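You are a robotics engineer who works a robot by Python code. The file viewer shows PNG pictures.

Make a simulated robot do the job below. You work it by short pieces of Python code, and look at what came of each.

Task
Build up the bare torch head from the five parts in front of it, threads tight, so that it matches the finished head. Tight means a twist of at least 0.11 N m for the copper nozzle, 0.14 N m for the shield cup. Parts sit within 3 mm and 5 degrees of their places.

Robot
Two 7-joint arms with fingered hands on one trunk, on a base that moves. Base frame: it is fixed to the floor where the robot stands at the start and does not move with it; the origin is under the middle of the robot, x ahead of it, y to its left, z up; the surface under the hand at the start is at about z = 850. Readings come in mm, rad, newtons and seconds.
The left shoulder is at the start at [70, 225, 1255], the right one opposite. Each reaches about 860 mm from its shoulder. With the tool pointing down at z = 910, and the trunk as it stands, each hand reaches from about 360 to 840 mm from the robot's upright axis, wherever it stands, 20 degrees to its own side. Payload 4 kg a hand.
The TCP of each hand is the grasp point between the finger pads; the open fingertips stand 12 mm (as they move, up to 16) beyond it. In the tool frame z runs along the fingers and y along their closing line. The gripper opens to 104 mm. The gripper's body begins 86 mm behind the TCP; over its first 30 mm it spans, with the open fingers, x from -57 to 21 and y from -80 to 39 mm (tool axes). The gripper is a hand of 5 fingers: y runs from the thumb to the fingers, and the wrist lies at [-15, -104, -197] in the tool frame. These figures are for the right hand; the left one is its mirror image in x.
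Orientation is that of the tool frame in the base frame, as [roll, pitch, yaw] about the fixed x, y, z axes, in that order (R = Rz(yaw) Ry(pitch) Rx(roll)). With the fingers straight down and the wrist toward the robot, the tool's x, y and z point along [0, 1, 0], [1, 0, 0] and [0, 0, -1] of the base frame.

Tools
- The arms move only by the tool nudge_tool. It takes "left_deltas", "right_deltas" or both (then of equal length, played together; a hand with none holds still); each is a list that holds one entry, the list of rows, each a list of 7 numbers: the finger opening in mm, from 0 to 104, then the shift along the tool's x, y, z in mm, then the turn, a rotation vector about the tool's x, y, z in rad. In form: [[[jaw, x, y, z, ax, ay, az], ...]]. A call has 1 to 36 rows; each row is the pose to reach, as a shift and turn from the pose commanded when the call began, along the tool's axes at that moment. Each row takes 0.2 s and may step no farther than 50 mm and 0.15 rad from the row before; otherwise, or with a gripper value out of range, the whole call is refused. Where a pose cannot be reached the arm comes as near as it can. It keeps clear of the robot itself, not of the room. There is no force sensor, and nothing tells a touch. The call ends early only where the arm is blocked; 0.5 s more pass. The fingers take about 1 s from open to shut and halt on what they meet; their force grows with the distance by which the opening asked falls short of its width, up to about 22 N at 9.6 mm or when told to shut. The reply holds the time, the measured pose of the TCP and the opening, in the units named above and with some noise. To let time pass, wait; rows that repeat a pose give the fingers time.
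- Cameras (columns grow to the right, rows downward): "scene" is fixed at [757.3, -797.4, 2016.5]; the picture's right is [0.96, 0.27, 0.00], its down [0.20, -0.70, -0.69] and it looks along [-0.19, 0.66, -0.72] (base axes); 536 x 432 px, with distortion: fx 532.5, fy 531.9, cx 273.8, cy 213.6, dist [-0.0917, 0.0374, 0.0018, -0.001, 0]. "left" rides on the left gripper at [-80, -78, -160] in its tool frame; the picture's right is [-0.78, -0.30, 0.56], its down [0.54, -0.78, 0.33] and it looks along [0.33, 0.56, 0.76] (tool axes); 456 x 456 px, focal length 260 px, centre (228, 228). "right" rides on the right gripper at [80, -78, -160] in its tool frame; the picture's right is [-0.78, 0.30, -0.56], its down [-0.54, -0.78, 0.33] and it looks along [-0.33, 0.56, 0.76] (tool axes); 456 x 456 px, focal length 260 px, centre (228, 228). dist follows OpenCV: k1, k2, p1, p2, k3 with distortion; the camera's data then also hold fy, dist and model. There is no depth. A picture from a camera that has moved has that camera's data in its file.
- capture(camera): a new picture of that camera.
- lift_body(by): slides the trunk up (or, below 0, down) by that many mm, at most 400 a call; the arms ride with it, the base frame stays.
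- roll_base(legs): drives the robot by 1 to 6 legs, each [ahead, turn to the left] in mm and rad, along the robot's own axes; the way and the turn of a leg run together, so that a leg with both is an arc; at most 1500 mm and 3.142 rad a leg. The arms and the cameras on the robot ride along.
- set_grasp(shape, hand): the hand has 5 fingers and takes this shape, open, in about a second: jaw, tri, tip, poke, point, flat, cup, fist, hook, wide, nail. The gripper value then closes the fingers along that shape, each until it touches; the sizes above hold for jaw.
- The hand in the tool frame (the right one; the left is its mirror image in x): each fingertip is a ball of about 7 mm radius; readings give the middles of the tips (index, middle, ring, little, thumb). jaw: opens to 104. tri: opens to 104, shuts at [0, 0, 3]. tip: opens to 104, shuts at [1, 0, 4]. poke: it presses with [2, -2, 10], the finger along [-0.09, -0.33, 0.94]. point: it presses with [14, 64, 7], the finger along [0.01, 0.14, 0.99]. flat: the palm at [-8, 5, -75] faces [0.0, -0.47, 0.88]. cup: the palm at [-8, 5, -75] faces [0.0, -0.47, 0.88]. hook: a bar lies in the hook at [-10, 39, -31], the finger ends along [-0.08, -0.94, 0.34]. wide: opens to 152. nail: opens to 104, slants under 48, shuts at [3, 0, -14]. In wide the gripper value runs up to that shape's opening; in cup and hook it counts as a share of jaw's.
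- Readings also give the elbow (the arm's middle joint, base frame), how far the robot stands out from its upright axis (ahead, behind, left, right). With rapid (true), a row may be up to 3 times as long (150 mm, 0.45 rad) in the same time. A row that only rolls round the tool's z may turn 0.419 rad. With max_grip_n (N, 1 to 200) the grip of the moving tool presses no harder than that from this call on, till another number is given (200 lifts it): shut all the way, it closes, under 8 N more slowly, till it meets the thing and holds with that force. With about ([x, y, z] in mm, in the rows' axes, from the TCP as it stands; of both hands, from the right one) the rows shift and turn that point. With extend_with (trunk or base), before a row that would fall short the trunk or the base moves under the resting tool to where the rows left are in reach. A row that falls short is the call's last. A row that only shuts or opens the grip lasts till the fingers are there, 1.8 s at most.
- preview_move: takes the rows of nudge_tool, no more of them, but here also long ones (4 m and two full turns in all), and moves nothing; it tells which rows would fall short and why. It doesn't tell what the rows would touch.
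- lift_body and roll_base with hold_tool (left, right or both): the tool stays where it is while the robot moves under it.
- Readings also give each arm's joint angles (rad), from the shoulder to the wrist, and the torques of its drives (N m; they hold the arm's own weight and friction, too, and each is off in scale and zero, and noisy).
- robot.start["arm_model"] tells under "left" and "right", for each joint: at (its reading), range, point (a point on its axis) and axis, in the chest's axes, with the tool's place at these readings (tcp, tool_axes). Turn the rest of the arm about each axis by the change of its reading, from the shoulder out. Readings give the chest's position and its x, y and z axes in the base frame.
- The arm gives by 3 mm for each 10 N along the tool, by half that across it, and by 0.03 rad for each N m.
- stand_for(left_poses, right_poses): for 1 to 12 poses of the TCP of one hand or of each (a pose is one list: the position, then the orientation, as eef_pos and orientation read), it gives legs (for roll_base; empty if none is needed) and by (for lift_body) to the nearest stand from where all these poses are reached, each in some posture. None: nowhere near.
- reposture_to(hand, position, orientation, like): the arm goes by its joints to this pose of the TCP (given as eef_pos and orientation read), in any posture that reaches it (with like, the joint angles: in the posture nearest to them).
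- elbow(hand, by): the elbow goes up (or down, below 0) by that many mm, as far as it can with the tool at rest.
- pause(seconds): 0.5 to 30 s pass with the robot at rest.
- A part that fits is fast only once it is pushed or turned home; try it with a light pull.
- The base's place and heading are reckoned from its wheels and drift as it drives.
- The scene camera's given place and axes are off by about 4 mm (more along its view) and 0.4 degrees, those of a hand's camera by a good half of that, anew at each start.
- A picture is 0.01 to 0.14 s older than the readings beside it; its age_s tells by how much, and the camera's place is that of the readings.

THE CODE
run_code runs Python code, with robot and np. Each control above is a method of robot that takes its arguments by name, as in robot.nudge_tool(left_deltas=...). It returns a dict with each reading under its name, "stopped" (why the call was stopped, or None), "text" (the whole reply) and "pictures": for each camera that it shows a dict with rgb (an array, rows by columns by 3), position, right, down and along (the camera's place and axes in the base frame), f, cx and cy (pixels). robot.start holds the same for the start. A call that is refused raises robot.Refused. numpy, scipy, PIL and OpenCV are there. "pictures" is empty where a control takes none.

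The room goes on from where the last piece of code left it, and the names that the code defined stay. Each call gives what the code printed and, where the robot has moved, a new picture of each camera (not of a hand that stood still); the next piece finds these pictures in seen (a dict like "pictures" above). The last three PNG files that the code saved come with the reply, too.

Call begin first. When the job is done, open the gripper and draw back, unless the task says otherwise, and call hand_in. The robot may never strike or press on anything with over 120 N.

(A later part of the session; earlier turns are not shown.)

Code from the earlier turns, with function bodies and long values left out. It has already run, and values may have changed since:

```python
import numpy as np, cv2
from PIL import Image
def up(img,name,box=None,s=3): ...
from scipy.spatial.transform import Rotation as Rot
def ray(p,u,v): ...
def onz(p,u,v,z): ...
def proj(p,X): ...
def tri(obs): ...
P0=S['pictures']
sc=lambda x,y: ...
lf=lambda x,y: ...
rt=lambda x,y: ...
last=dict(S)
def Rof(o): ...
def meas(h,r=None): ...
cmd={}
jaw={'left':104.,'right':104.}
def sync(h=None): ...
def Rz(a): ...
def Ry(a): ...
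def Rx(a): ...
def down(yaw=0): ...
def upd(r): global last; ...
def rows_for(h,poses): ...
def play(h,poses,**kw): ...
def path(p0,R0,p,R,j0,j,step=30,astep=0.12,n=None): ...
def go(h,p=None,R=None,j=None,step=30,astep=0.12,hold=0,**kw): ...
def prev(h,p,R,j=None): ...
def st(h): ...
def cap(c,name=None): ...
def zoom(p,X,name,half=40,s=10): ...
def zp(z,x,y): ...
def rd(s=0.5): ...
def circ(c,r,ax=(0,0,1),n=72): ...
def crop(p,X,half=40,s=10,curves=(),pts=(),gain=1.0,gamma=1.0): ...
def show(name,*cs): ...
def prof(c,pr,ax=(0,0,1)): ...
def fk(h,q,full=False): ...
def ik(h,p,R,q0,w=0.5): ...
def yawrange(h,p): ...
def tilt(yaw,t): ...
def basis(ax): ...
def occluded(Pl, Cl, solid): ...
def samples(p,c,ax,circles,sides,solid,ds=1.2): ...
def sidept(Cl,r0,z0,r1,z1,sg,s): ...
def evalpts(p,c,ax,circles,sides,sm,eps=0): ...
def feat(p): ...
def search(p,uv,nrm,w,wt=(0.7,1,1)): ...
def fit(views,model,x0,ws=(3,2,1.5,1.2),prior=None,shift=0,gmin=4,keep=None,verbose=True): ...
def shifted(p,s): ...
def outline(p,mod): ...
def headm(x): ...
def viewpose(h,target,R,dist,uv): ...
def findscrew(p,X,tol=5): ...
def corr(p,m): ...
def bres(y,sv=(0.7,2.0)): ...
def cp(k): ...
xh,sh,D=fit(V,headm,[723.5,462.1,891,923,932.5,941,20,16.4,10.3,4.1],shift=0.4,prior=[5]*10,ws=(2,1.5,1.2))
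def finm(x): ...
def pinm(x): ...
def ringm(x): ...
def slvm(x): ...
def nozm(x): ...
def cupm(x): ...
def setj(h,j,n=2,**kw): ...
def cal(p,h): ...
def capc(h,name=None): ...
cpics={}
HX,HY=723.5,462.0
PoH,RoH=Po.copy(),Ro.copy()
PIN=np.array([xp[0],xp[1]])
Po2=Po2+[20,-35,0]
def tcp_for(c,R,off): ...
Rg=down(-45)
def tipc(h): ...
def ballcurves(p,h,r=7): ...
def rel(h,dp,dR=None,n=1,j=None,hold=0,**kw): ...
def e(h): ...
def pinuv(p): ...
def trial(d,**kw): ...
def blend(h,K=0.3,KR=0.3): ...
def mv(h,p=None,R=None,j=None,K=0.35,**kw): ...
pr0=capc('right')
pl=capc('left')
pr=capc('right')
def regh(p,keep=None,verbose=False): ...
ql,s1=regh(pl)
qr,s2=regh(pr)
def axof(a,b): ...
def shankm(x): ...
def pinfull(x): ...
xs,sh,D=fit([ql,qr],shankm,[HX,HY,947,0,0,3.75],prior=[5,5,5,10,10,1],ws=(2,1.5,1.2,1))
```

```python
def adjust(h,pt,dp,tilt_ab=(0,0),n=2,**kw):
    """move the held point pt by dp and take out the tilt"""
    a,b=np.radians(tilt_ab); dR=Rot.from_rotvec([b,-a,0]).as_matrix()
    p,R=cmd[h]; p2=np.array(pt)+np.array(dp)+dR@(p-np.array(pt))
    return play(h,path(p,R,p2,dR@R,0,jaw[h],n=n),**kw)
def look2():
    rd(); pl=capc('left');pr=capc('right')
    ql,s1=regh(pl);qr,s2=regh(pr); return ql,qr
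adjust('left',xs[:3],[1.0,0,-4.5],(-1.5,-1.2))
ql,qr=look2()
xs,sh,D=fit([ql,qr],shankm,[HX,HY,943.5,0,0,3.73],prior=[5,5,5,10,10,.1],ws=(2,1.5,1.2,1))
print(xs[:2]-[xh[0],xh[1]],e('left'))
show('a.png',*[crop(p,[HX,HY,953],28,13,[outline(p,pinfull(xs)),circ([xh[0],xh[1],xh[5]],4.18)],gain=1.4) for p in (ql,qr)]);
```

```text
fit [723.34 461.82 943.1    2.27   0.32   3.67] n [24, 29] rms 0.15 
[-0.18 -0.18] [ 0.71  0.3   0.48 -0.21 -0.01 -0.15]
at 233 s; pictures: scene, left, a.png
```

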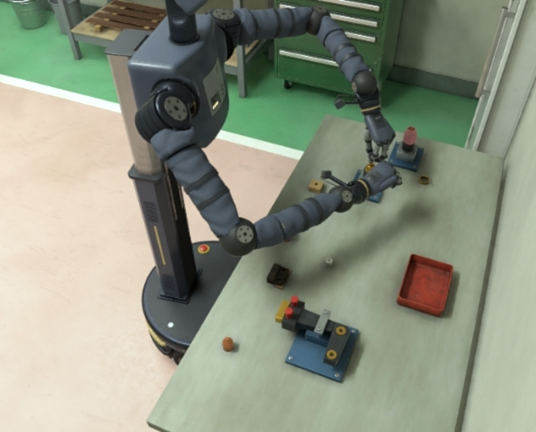

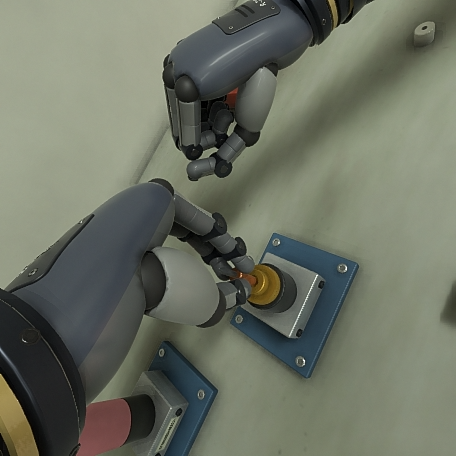

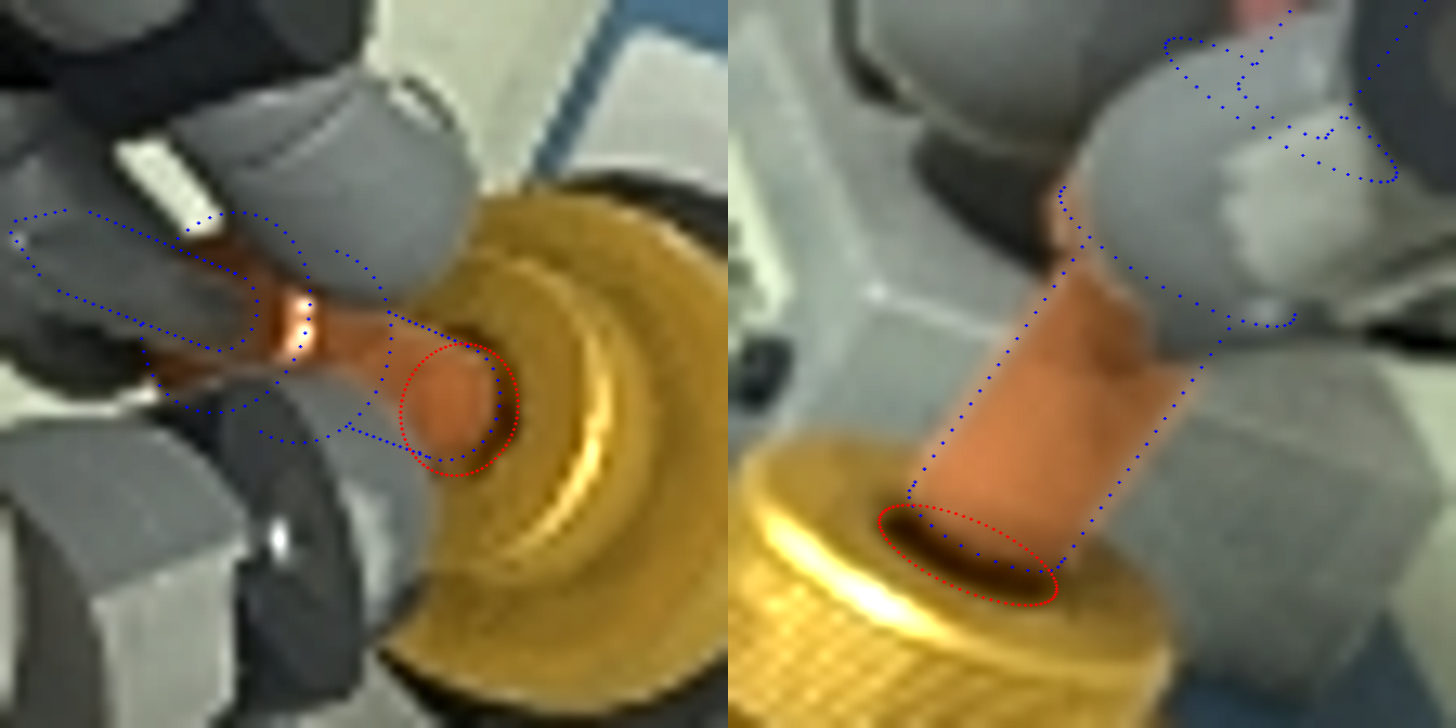

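```python
rel('left',[0.1,0.1,-4.5],n=2)
ql,qr=look2(); print(e('left'),last['left_fingertips'])
x_=xs.copy();x_[2]-=4.5;x_[3]=0.5
show('a.png',*[crop(p,[HX,HY,953],28,13,[outline(p,pinfull(x_)),circ([xh[0],xh[1],xh[5]],4.18)],gain=1.4) for p in (ql,qr)]);
```

```text
[ 0.41  0.6  -0.32 -0.21 -0.01 -0.15] [[-7.8, 5.5, 4.1], [8.9, 9.3, 3.2], [24.6, -3.7, -65.8], [36.9, -4.9, -71.5], [1.0, -9.9, 3.3]]
at 234 s; pictures: scene, left, a.png
```

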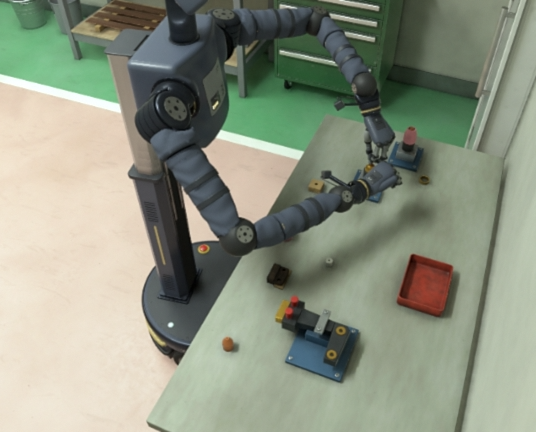

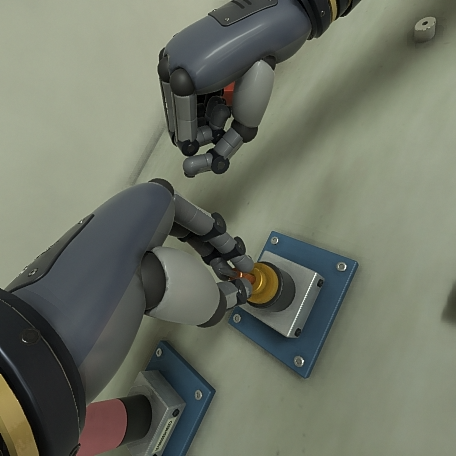

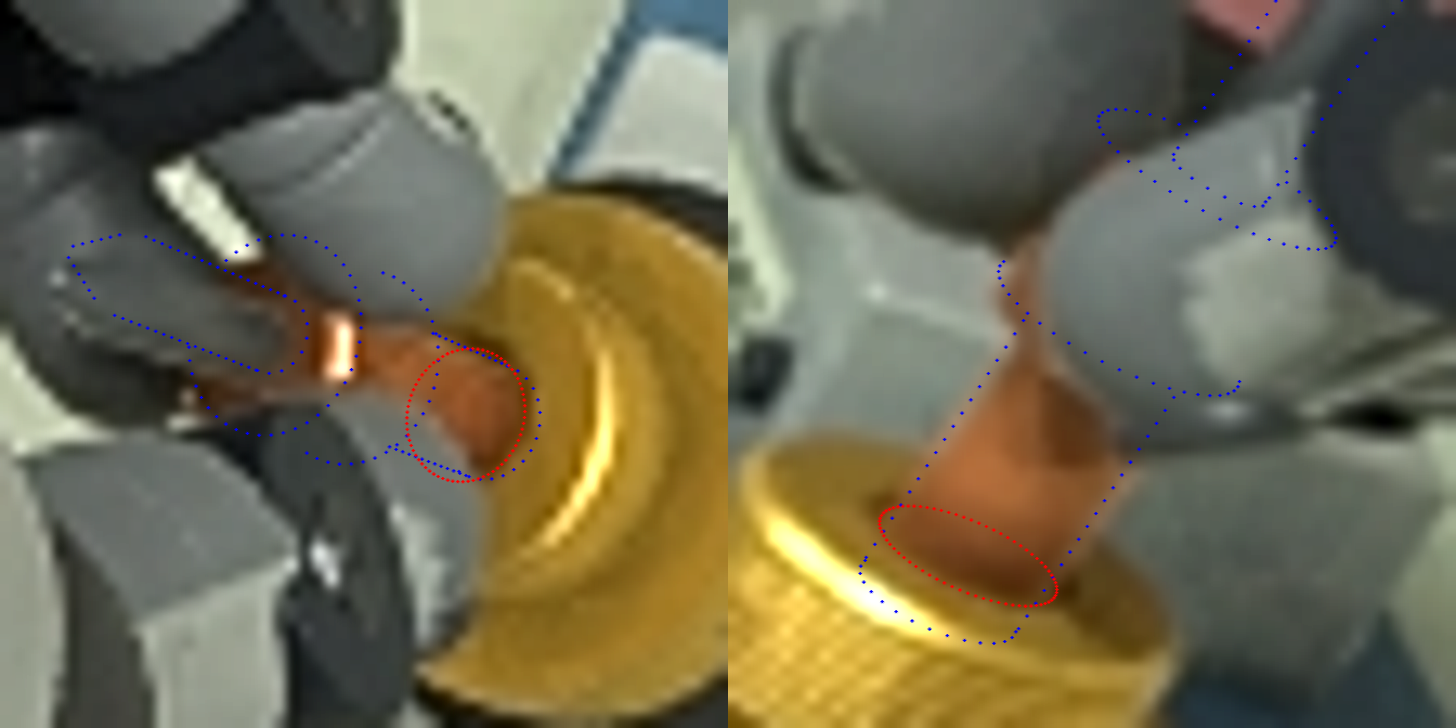

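```python
rel('left',[0,0,-7],n=4)
ql,qr0=look2(); print(e('left'),last['left_fingertips'])
rel('left',[0,0,-6.5],n=4)
ql,qr=look2(); print(e('left'),last['left_fingertips'],meas('left')[0])
x_=np.array([xh[0],xh[1],xh[5]-17,0,0,3.73])
show('a.png',*[crop(p,[HX,HY,950],28,10,[outline(p,pinfull(x_))],gain=1.4) for p in (qr0,ql,qr)]);
```

```text
[-0.09  0.9   2.58 -0.21 -0.01 -0.15] [[-7.8, 5.5, 4.1], [9.4, 9.0, 4.0], [24.6, -3.7, -65.8], [36.9, -4.9, -71.5], [1.0, -9.9, 3.3]]
[-0.69 -0.8   0.68 -0.21 -0.18 -0.15] [[-7.8, 5.5, 4.1], [9.2, 8.8, 3.6], [24.6, -3.7, -65.8], [36.9, -4.9, -71.5], [1.0, -9.9, 3.3]] [722.  461.2 954.4]
at 238 s; pictures: scene, left, a.png
```

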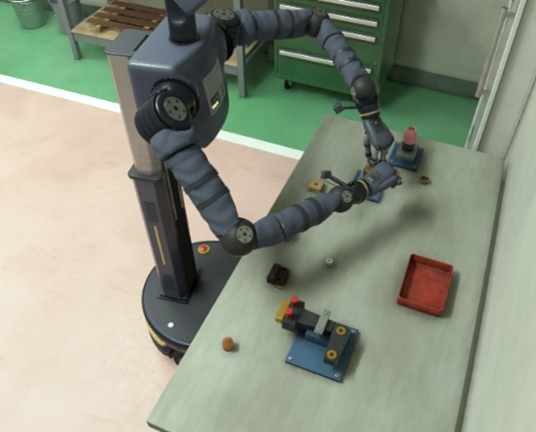

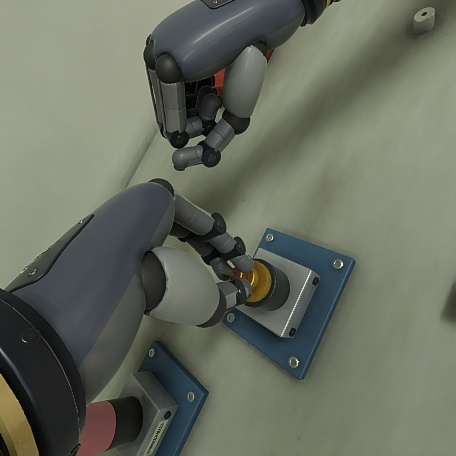

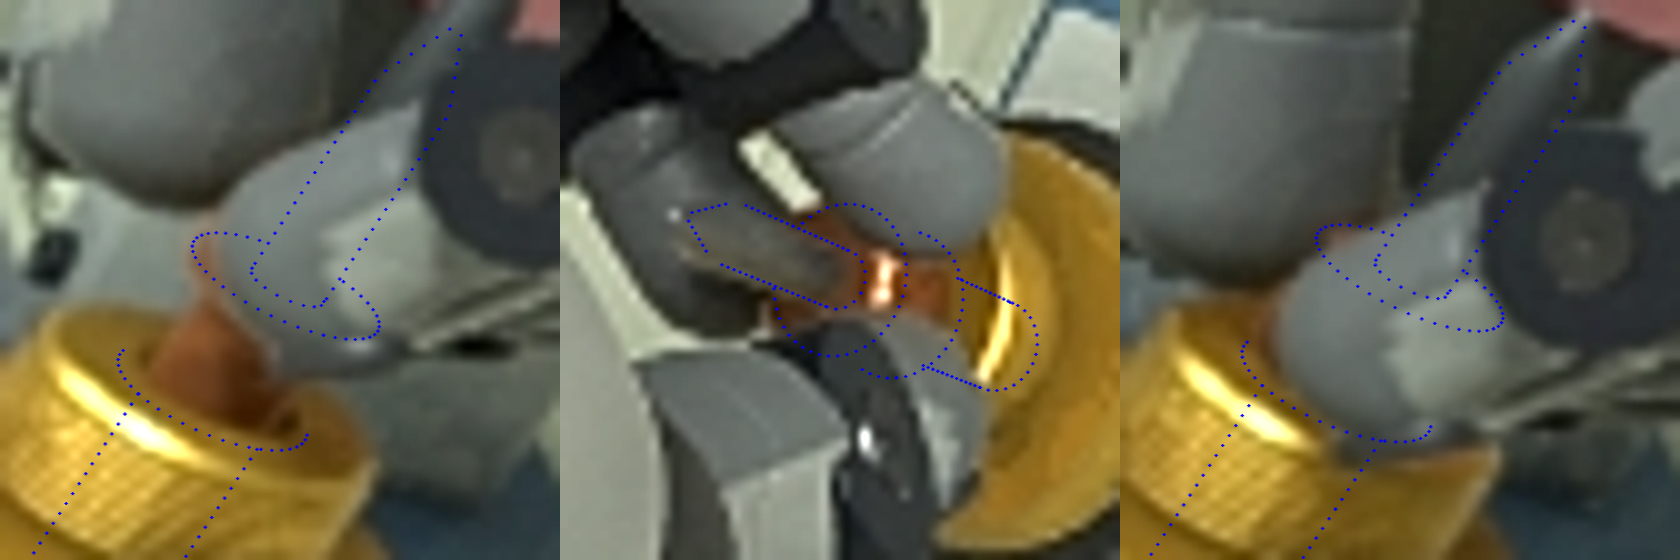

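```python
rel('left',[0,0,-2.2],n=2,hold=1); print(e('left'))
setj('left',28,3); print(last['left_opening'])
rel('left',[0,0,45],n=5); blend('left')
ql,qr=look2()
def pinm2(x):
    X,Y,Z,a,b=x;L=0
    return [X,Y,Z],axof(a,b),[(5.82,0),(5.82,8.86),(2.26,8.86)],[((5.82,0),(5.82,8.86)),((2.26,8.86),(2.26,24.2)),((2.26,24.2),(0.2,29.7))],[(5.82,0),(5.82,8.86),(2.26,8.86),(2.26,24.2),(0.2,29.7)]
x1,sh,D=fit([ql,qr],pinm2,[xh[0],xh[1],xh[5],0,0],prior=[3,3,3,5,5],ws=(2,1.5,1.2,1))
show('a.png',*[crop(p,[HX,HY,950],32,11,[outline(p,pinm2(x1))],gain=1.3) for p in (ql,qr)]);
```

```text
[-0.49 -0.7   2.58 -0.17 -0.3  -0.26]
27.5
fit [723.41 461.89 942.27   0.87   0.18] n [93, 88] rms 0.20
at 242 s; pictures: scene, left, a.png
```

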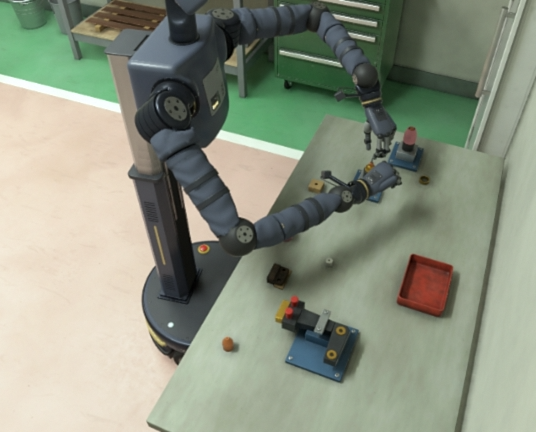

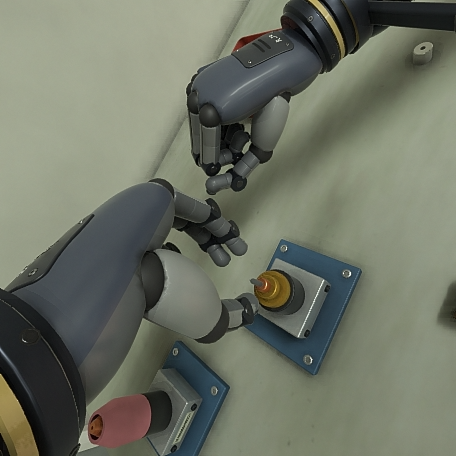

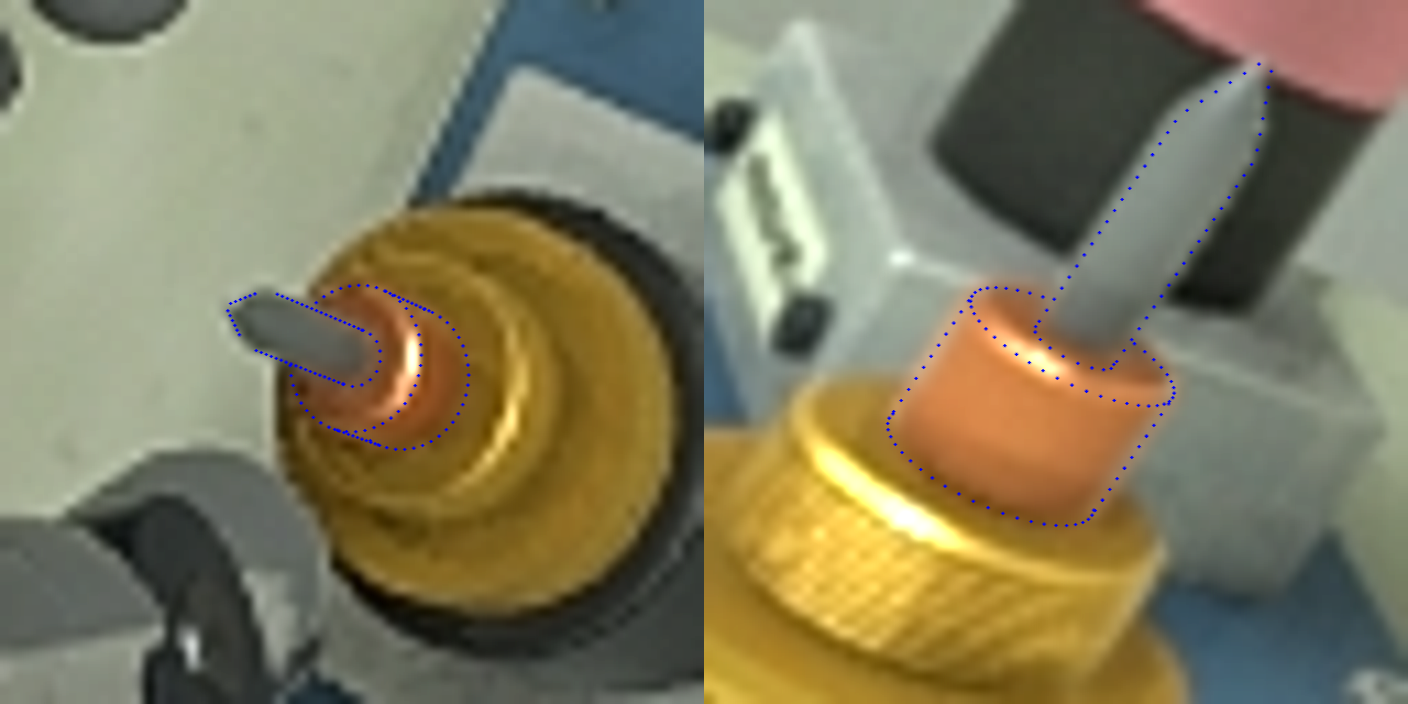

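```python
cpics['pin_done_l'],cpics['pin_done_r']=ql,qr
mv('left',[HX,HY,1060],down(-45))
mv('right',PoH+[0,-60,80],tilt(45,35))
mv('right',[560,-150,1120],down(0)); print(e('right'))
W=np.array([666,123.])
for yw in (-45,-60,-75): print(yw,prev('left',[*W,868],down(yw)).split('\n')[0])
for yw in (-60,-75,-90): print('cup',yw,prev('left',[522.6,190,872],down(yw)).split('\n')[0])
```

```text
[-0.07  1.3   0.85  0.07  0.21 -0.03]
-45 every row is in reach
-60 every row is in reach
-75 every row is in reach
cup -60 every row is in reach
cup -75 every row is in reach
cup -90 every row is in reach
at 249 s; pictures: scene, right, left
```

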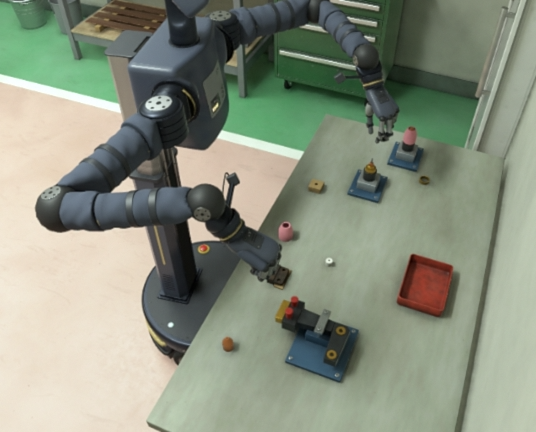

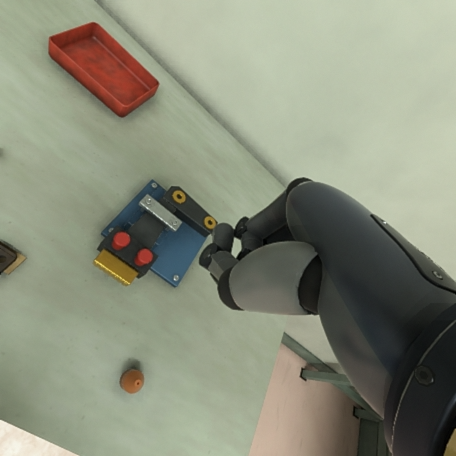

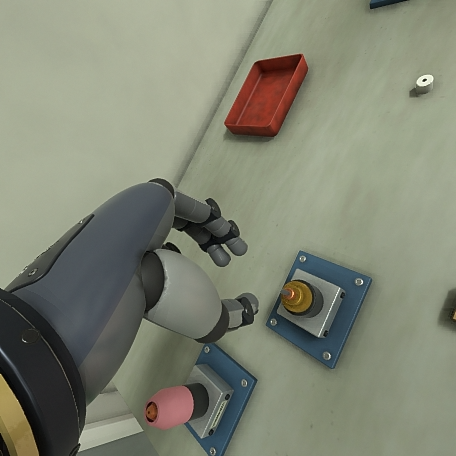

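```python
mv('left',[700,300,1050],down(-50),j=40)
Rs=tilt(-65,25)
Ps=viewpose('left',[*W,860],Rs,210,(320,230)); print(Ps, prev('left',Ps,Rs).split('\n')[0])
Ps[2]=max(Ps[2],895)
mv('left',Ps+[0,0,50],Rs); mv('left',Ps,Rs); rd(); capc('left','w1'); print(last['left_elbow'],e('left'))
mv('left',[W[0]+10,W[1]+30,930],down(-60)); rd(); capc('left','w2')
mv('left',[W[0],W[1],905],down(-45)); rd(); capc('left','w3')
VW=[cpics[k] for k in('w1','w2','w3')]
x0=[W[0],W[1],850,868,9.3,2.6]
zw=show('a.png',*[crop(p,[*W,860],24,10,[outline(p,slvm(x0))],gain=1.2) for p in VW]);
```

```text
[716.38 171.52 882.68] every row is in reach
[525.8, 604.3, 1129.6] [-0.48  0.11  0.59  0.   -0.12 -0.05]
at 257 s; pictures: scene, left, a.png
```

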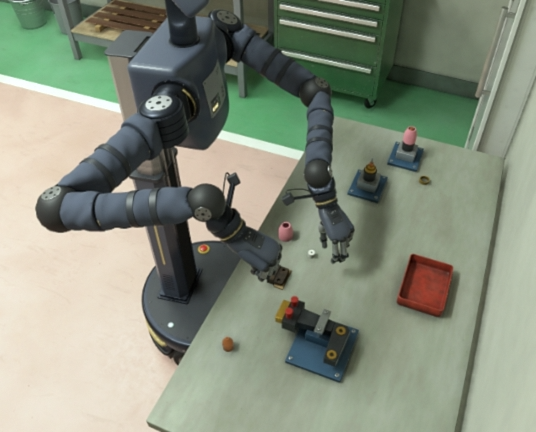

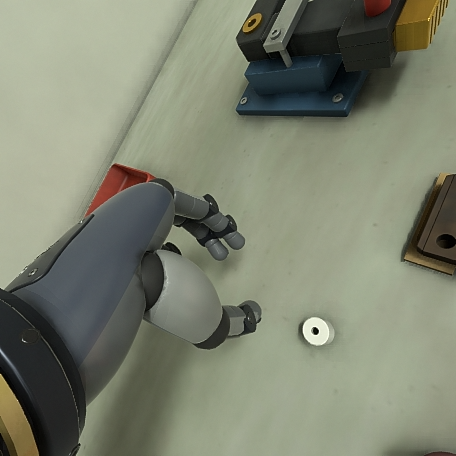

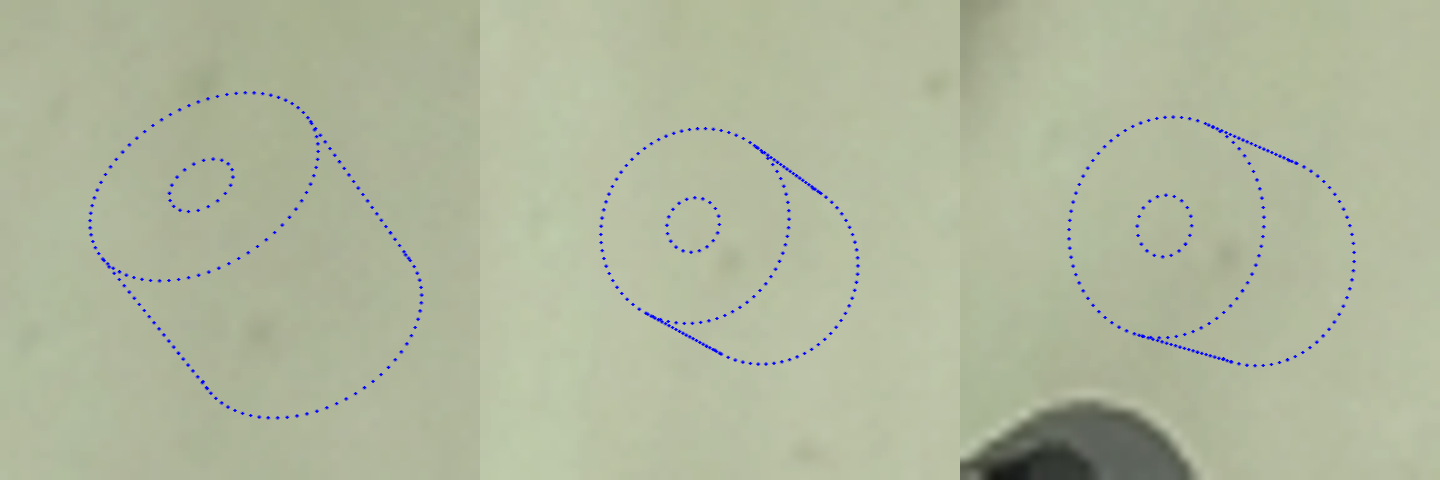

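```python
Image.fromarray(np.concatenate([p['rgb'] for p in VW],1).astype(np.uint8)).save('a.png')
print(onz(VW[2],315,330,868))
up(np.concatenate([P0['scene']['rgb'][100:400,200:500],seen['scene']['rgb'][100:400,200:500]],1),'b.png',None,3)
print(last['text'])
```

```text
[609.96 140.17 868.  ]
taken
at 257 s; pictures: a.png, b.png
```

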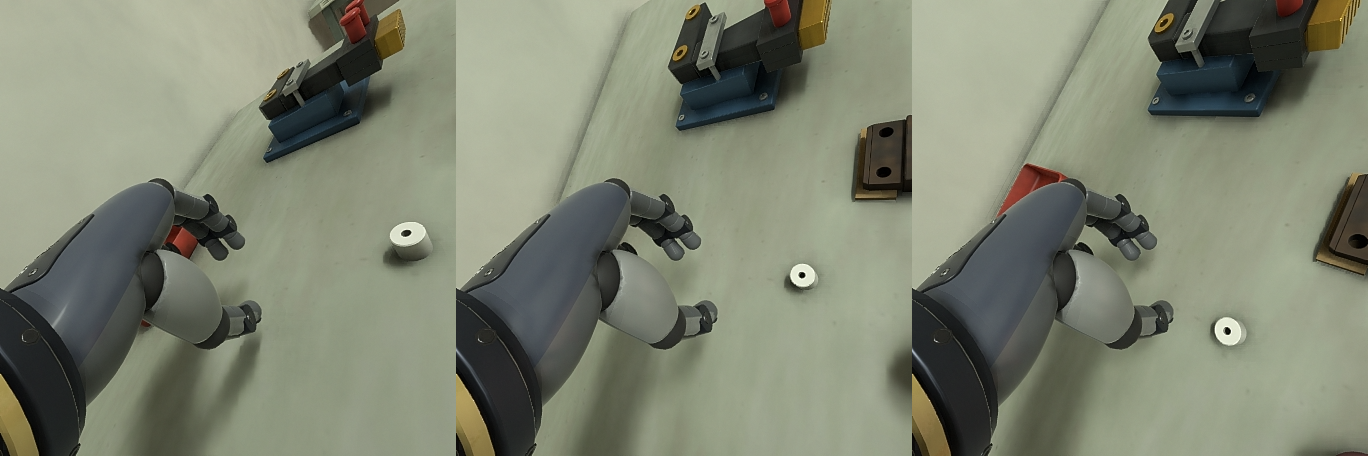

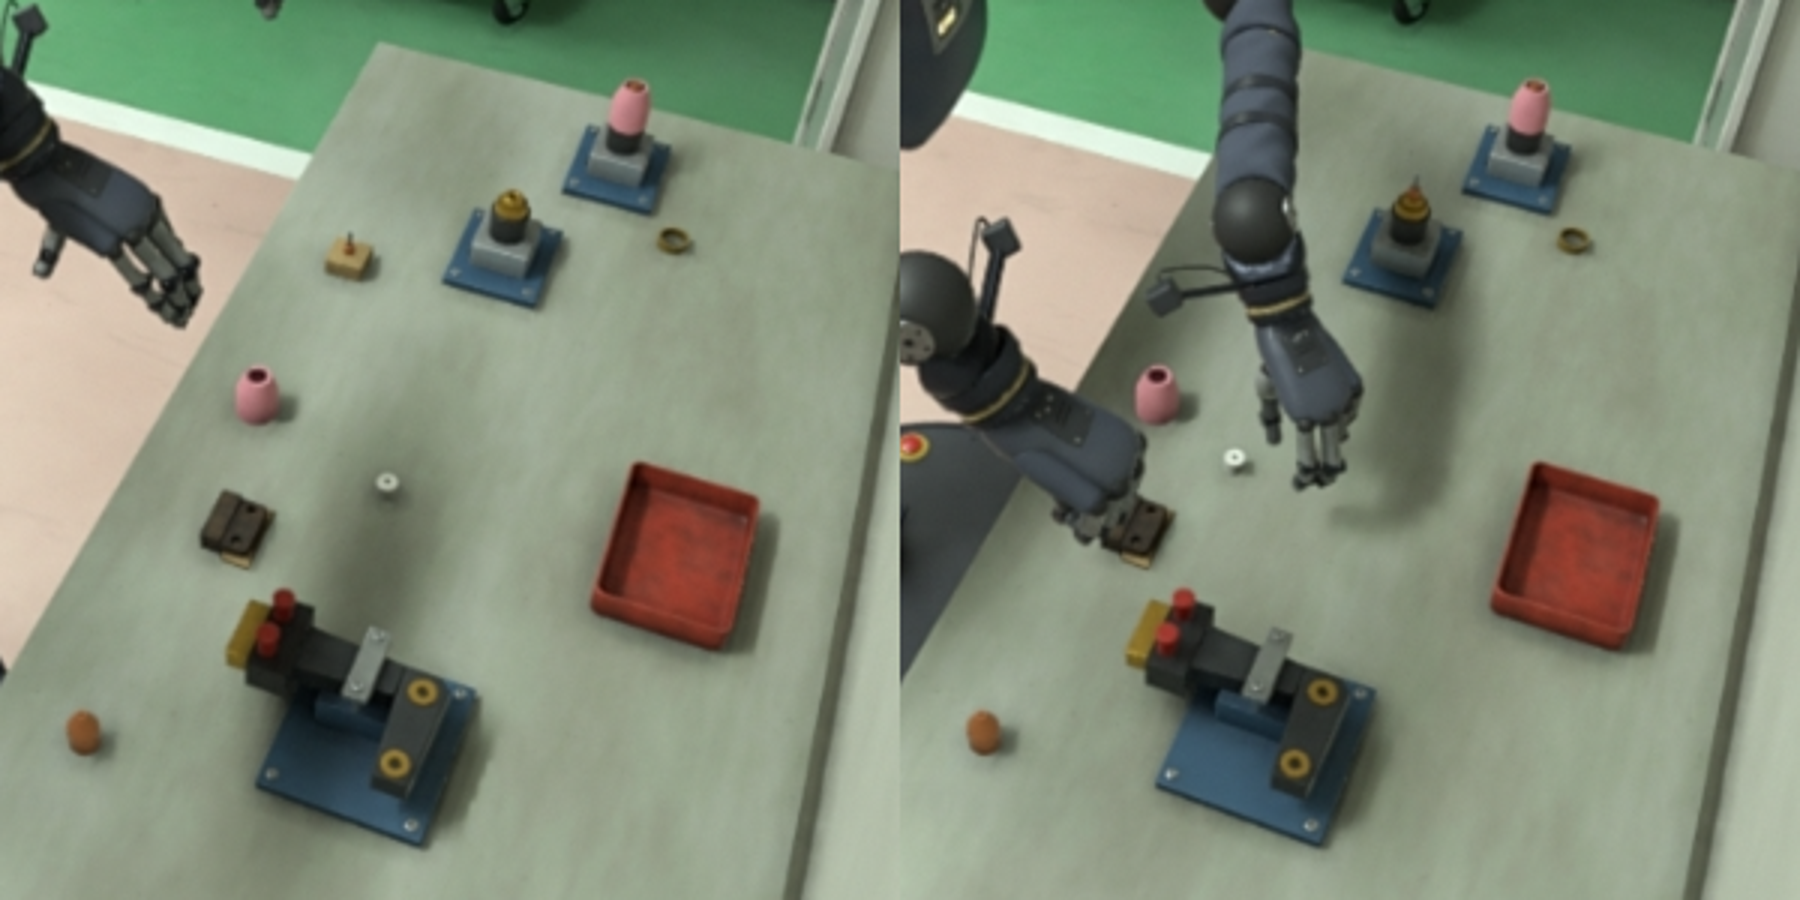

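```python
X,res=tri([(VW[0],406,233),(VW[1],801.5-456,274.5),(VW[2],1227.5-912,331)]);print(X,res)
xw,sh,D=fit(VW,slvm,[X[0],X[1],850,X[2],9.3,2.6],shift=0.7,prior=[3,3,.7,3,3,3],ws=(1.5,1.2,1),gmin=2)
show('a.png',*[crop(shifted(p,s_),[xw[0],xw[1],860],26,9,[outline(shifted(p,s_),slvm(xw))]) for p,s_ in zip(VW,sh)]);
```

```text
[611.02 140.16 865.78] [0.43 1.07 1.16]
fit [611.06 140.17 849.82 865.19   9.28   2.37] n [106, 105, 104] rms 0.20 ('shifts', [[-0.57, 0.06], [-0.6, -1.13], [0.37, 1.07]])
at 257 s; pictures: a.png
```

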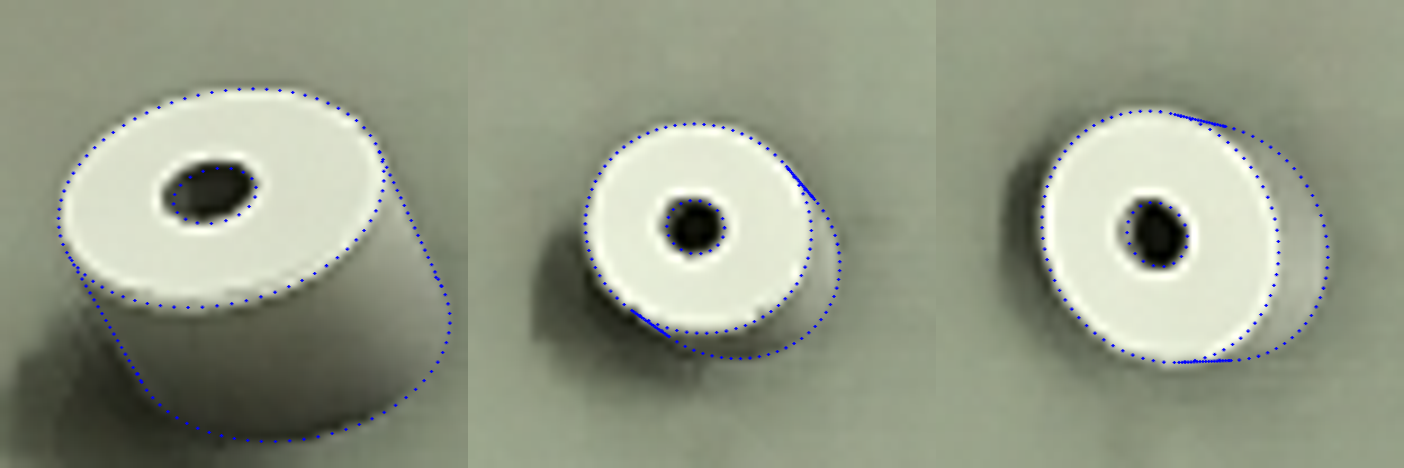

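```python
Rg=down(-60)
Pg=tcp_for([xw[0],xw[1],860.5],Rg,[0.5,0.5,4]);print(Pg)
mv('left',[Pg[0],Pg[1],900],Rg,j=38); rd(); p1=capc('left'); print(e('left'))
def slvp(x): return [x[0],x[1],x[2]],axof(x[3],x[4]),[(9.28,0),(9.28,15.4),(2.5,15.4)],[((9.28,0),(9.28,15.4))],[(9.28,0),(9.28,15.4)]
x1,sh,D=fit([p1],slvp,[xw[0],xw[1],849.8,0,0],prior=[3,3,.1,.1,.1],ws=(3,1.5,1.2,1),gmin=2)
if np.hypot(*(x1[:2]-xw[:2]))<2.5:
    mv('left',[Pg[0],Pg[1],875],Rg,step=8); print(e('left'))
    mv('left',Pg,Rg,step=5); print(e('left')); rd()
p2=capc('left')
x2,sh,D=fit([p2],slvp,[xw[0],xw[1],849.8,0,0],prior=[3,3,.1,.1,.1],ws=(3,1.5,1.2,1),gmin=2)
pm,Rm=meas('left'); print('in tool',Rm.T@(x2[:3]-pm))
show('a.png',crop(p1,x1[:3],40,7,[outline(p1,slvp(x1))]),crop(p2,x2[:3],40,7,[outline(p2,slvp(x2))]+ballcurves(p2,'left')));
```

```text
[610.38 140.36 864.5 ]
[ 0.28 -2.16 -0.    0.11 -0.06  0.24]
fit [611.33 141.09 849.82  -0.03  -0.01] n [109] rms 0.17 
[-0.7  -0.95  0.26  0.09 -0.2   0.2 ]
[ 0.79  0.81  1.11 -0.09  0.12 -0.25]
fit [610.18 141.87 849.82  -0.03  -0.02] n [108] rms 0.18 
in tool [-1.12 -0.86 16.49]
at 261 s; pictures: scene, left, a.png
```

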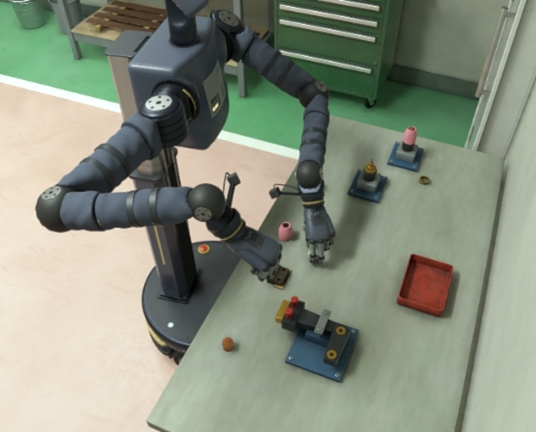

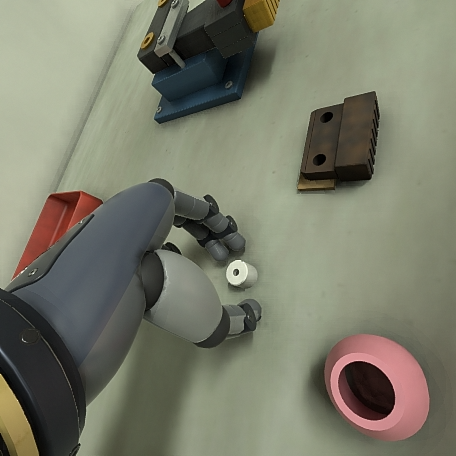

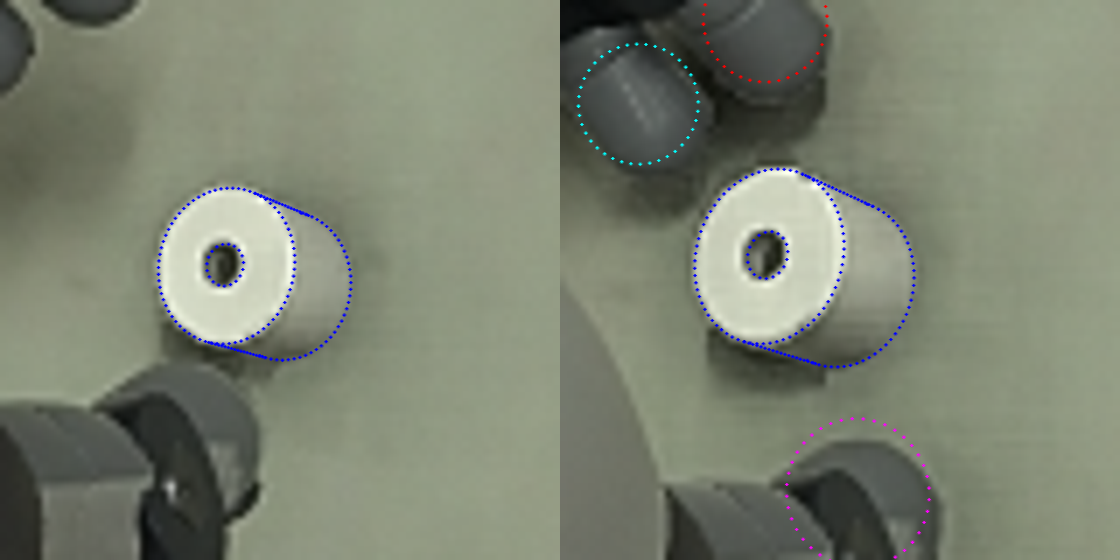

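```python
rel('left',Rg@np.array([-0.9,-0.8,1.0]),n=1,hold=1)
setj('left',0,1,max_grip_n=8); rd(); print(last['left_opening'],last['left_fingertips'])
p1=capc('left')
rel('left',[0,0,40],n=6); rd(); print(last['left_opening'],last['left_fingertips'])
p2=capc('left')
show('a.png',crop(p1,(238,272),36,8,gain=1.1),crop(p2,(238,272),36,8,gain=1.1));
```

```text
11.6 [[-8.5, 10.2, 3.4], [9.7, 11.2, 4.2], [25.1, -6.6, -64.1], [35.9, -6.5, -70.1], [0.2, -15.1, 3.3]]
11.5 [[-8.5, 10.2, 3.4], [9.7, 11.2, 4.2], [25.2, -4.3, -65.9], [36.8, -5.7, -71.0], [0.2, -15.1, 3.3]]
at 266 s; pictures: scene, left, a.png
```

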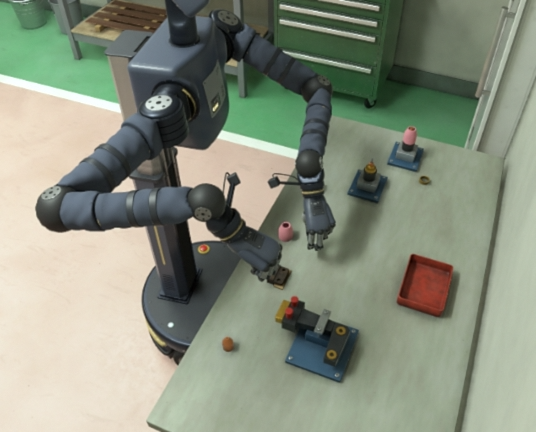

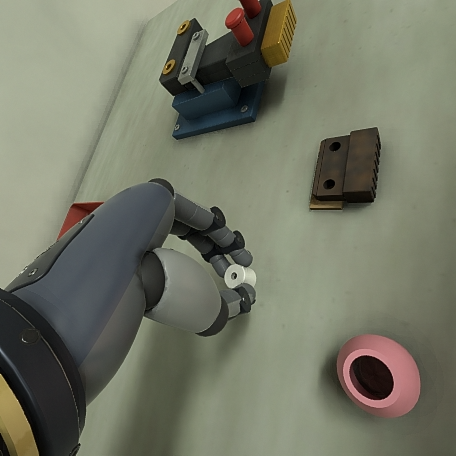

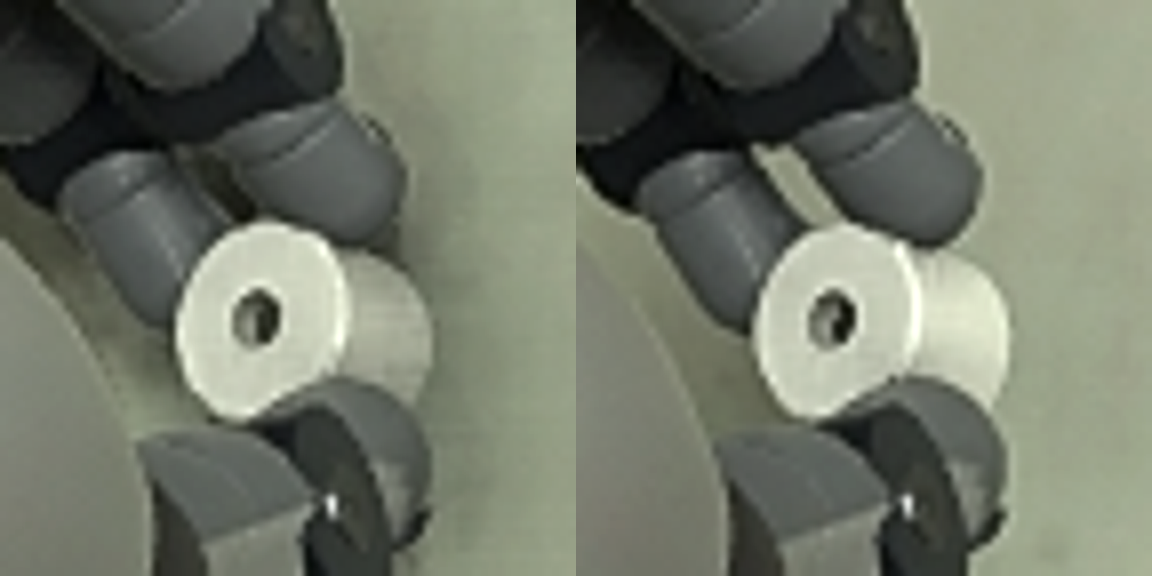

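```python
mv('left',[612,145,1060],Rg,step=25)
Rg=down(-45)
mv('left',[HX,HY,1095],Rg,step=30)
mv('right',[720,200,1100],tilt(30,25))
mv('right',PoH+[0,-40,30],RoH); mv('right',PoH+[0,0,-5],RoH); rd()
pr=capc('right')
show('a.png',crop(pr,[HX,HY,1085],36,12,gain=1.2));
```

```text
at 277 s; pictures: scene, right, left, a.png
```

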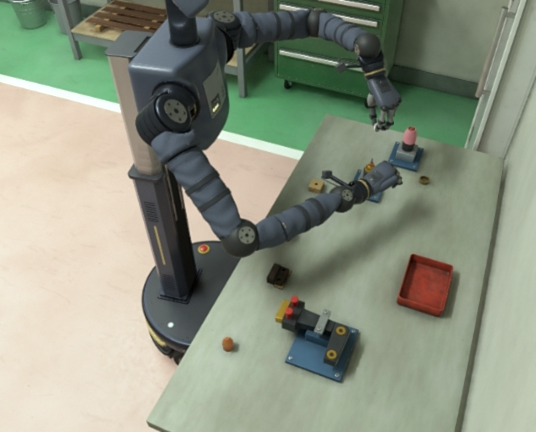

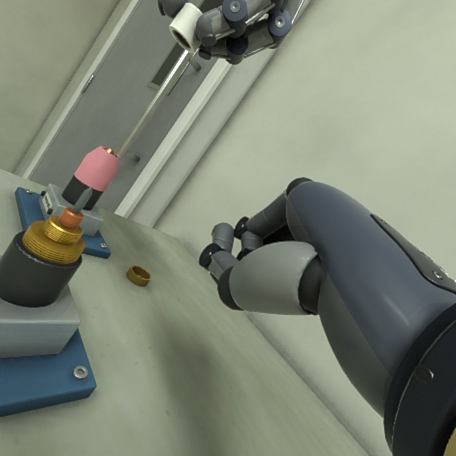

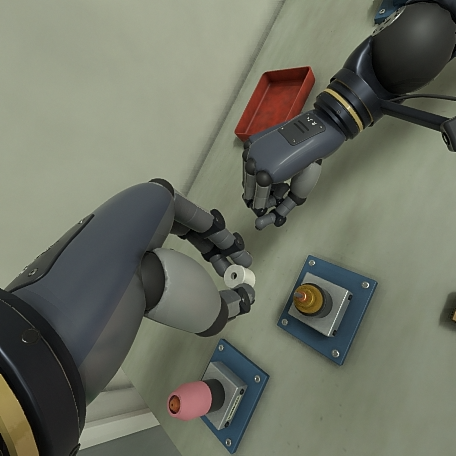

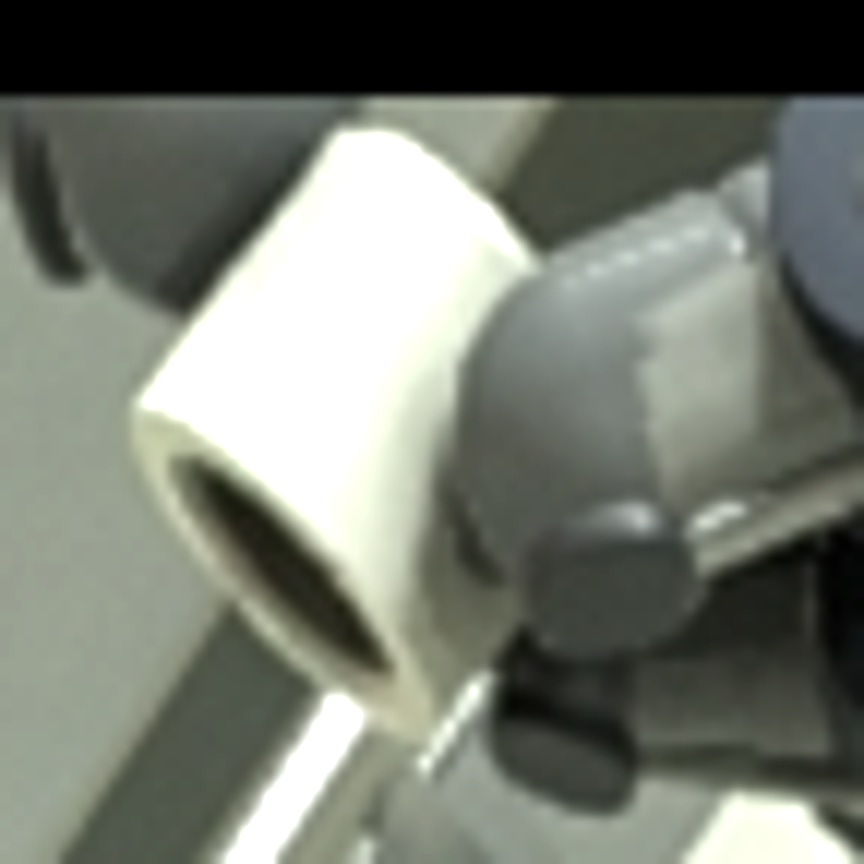

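```python
mv('left',[HX+0.5,HY-0.5,1020],Rg,step=20)
mv('left',[HX+0.5,HY-0.5,992],Rg,step=8)
ql,qr=look2()
pm,Rm=meas('left')
def notfinger(vi,p,uv,sm,P3):
    # leave out samples close to the fingertips' projected balls in front of the sample
    ok=np.ones(len(uv),bool)
    pm,Rm=meas('left');T=np.array(last['left_fingertips'])
    for i,dv in ((0,(0,0.5,-0.87)),(1,(0,0.5,-0.87)),(4,(0,-0.45,-0.9))):
        for s_ in (0,5,10,15,20,25,30):
            c=pm+Rm@(T[i]+[0,-1.3,0.5]+np.array(dv)*s_)
            d=P3-p['position'];L=np.linalg.norm(d,axis=1);d=d/L[:,None];t=(c-p['position'])@d.T
            dist=np.linalg.norm(p['position']+d*t[:,None]-c,axis=1)
            ok&=~((dist<(9.5 if i==4 else 8.3))&(t<L+2))
    return ok
x1,sh,D=fit([ql,qr],slvp,[HX,HY,977,0,0],prior=[5,5,5,10,10],ws=(3,2,1.5,1.2,1),keep=notfinger)
print(x1[:2]-xh[:2])
show('a.png',*[crop(p,[HX,HY,975],32,11,[outline(p,slvp(x1))],gain=1.0) for p in (ql,qr)]);
```

```text
fit [724.8  464.98 976.22   0.51  -5.75] n [57, 51] rms 0.23 
[1.27 2.97]
at 280 s; pictures: scene, left, a.png
```

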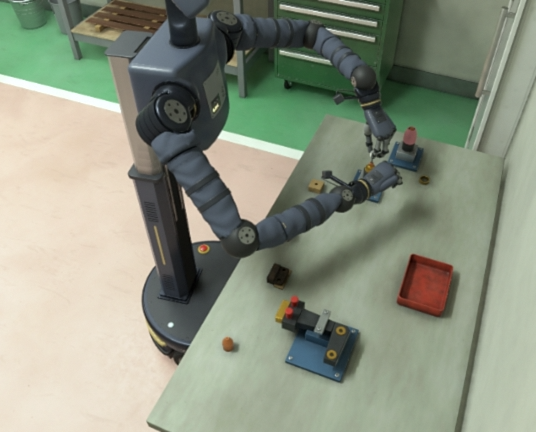

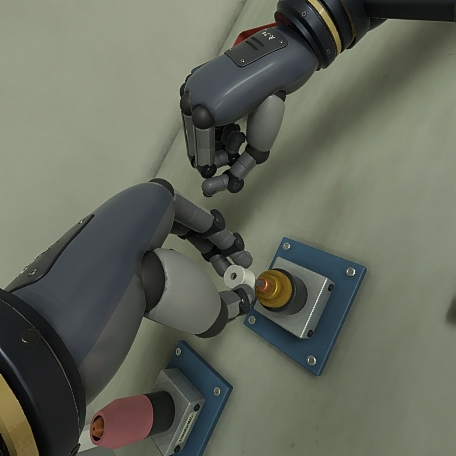

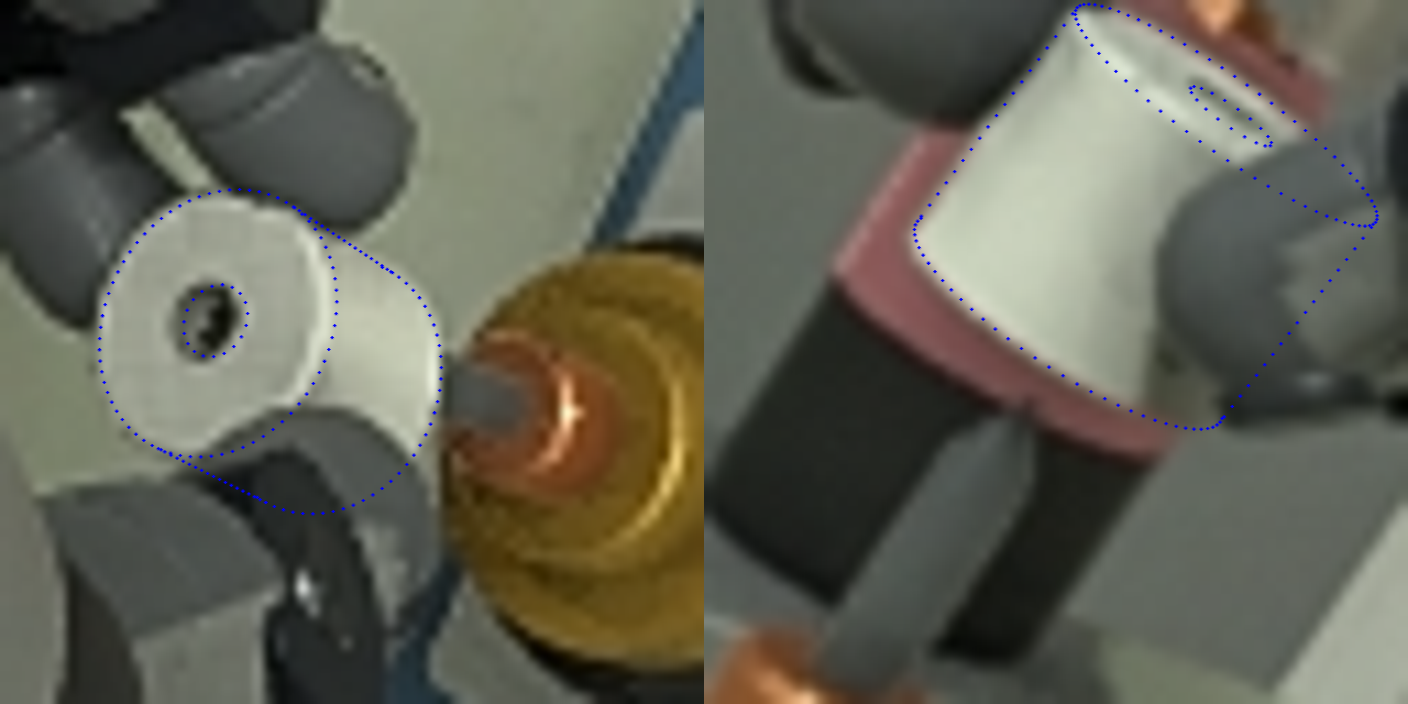

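```python
def slvp(x): return [x[0],x[1],x[2]],axof(x[3],x[4]),[(9.2,0),(9.2,15.4),(2.6,15.4)],[((9.2,0),(9.2,15.4))],[(9.2,0),(9.2,15.4)]
x1,sh,D=fit([ql,qr],slvp,x1,prior=[5,5,5,10,10],ws=(1.5,1.2,1),keep=notfinger,gmin=2)
adjust('left',x1[:3],[xh[0]-x1[0],xh[1]-x1[1],0],(x1[3],x1[4]*0.9),n=3)
ql,qr=look2()
x2,sh,D=fit([ql,qr],slvp,[HX,HY,x1[2],0,0],prior=[5,5,5,10,10],ws=(3,2,1.5,1.2,1),keep=notfinger,gmin=2)
print(x2[:2]-xh[:2])
show('a.png',*[crop(p,[HX,HY,975],32,11,[outline(p,slvp(x2))],gain=1.0) for p in (ql,qr)]);
```

```text
fit [724.76 465.04 976.22   0.32  -5.89] n [62, 53] rms 0.24 
fit [722.25 462.01 976.07   3.75   0.53] n [62, 56] rms 0.27 
[-1.27 -0.  ]
at 282 s; pictures: scene, left, a.png
```

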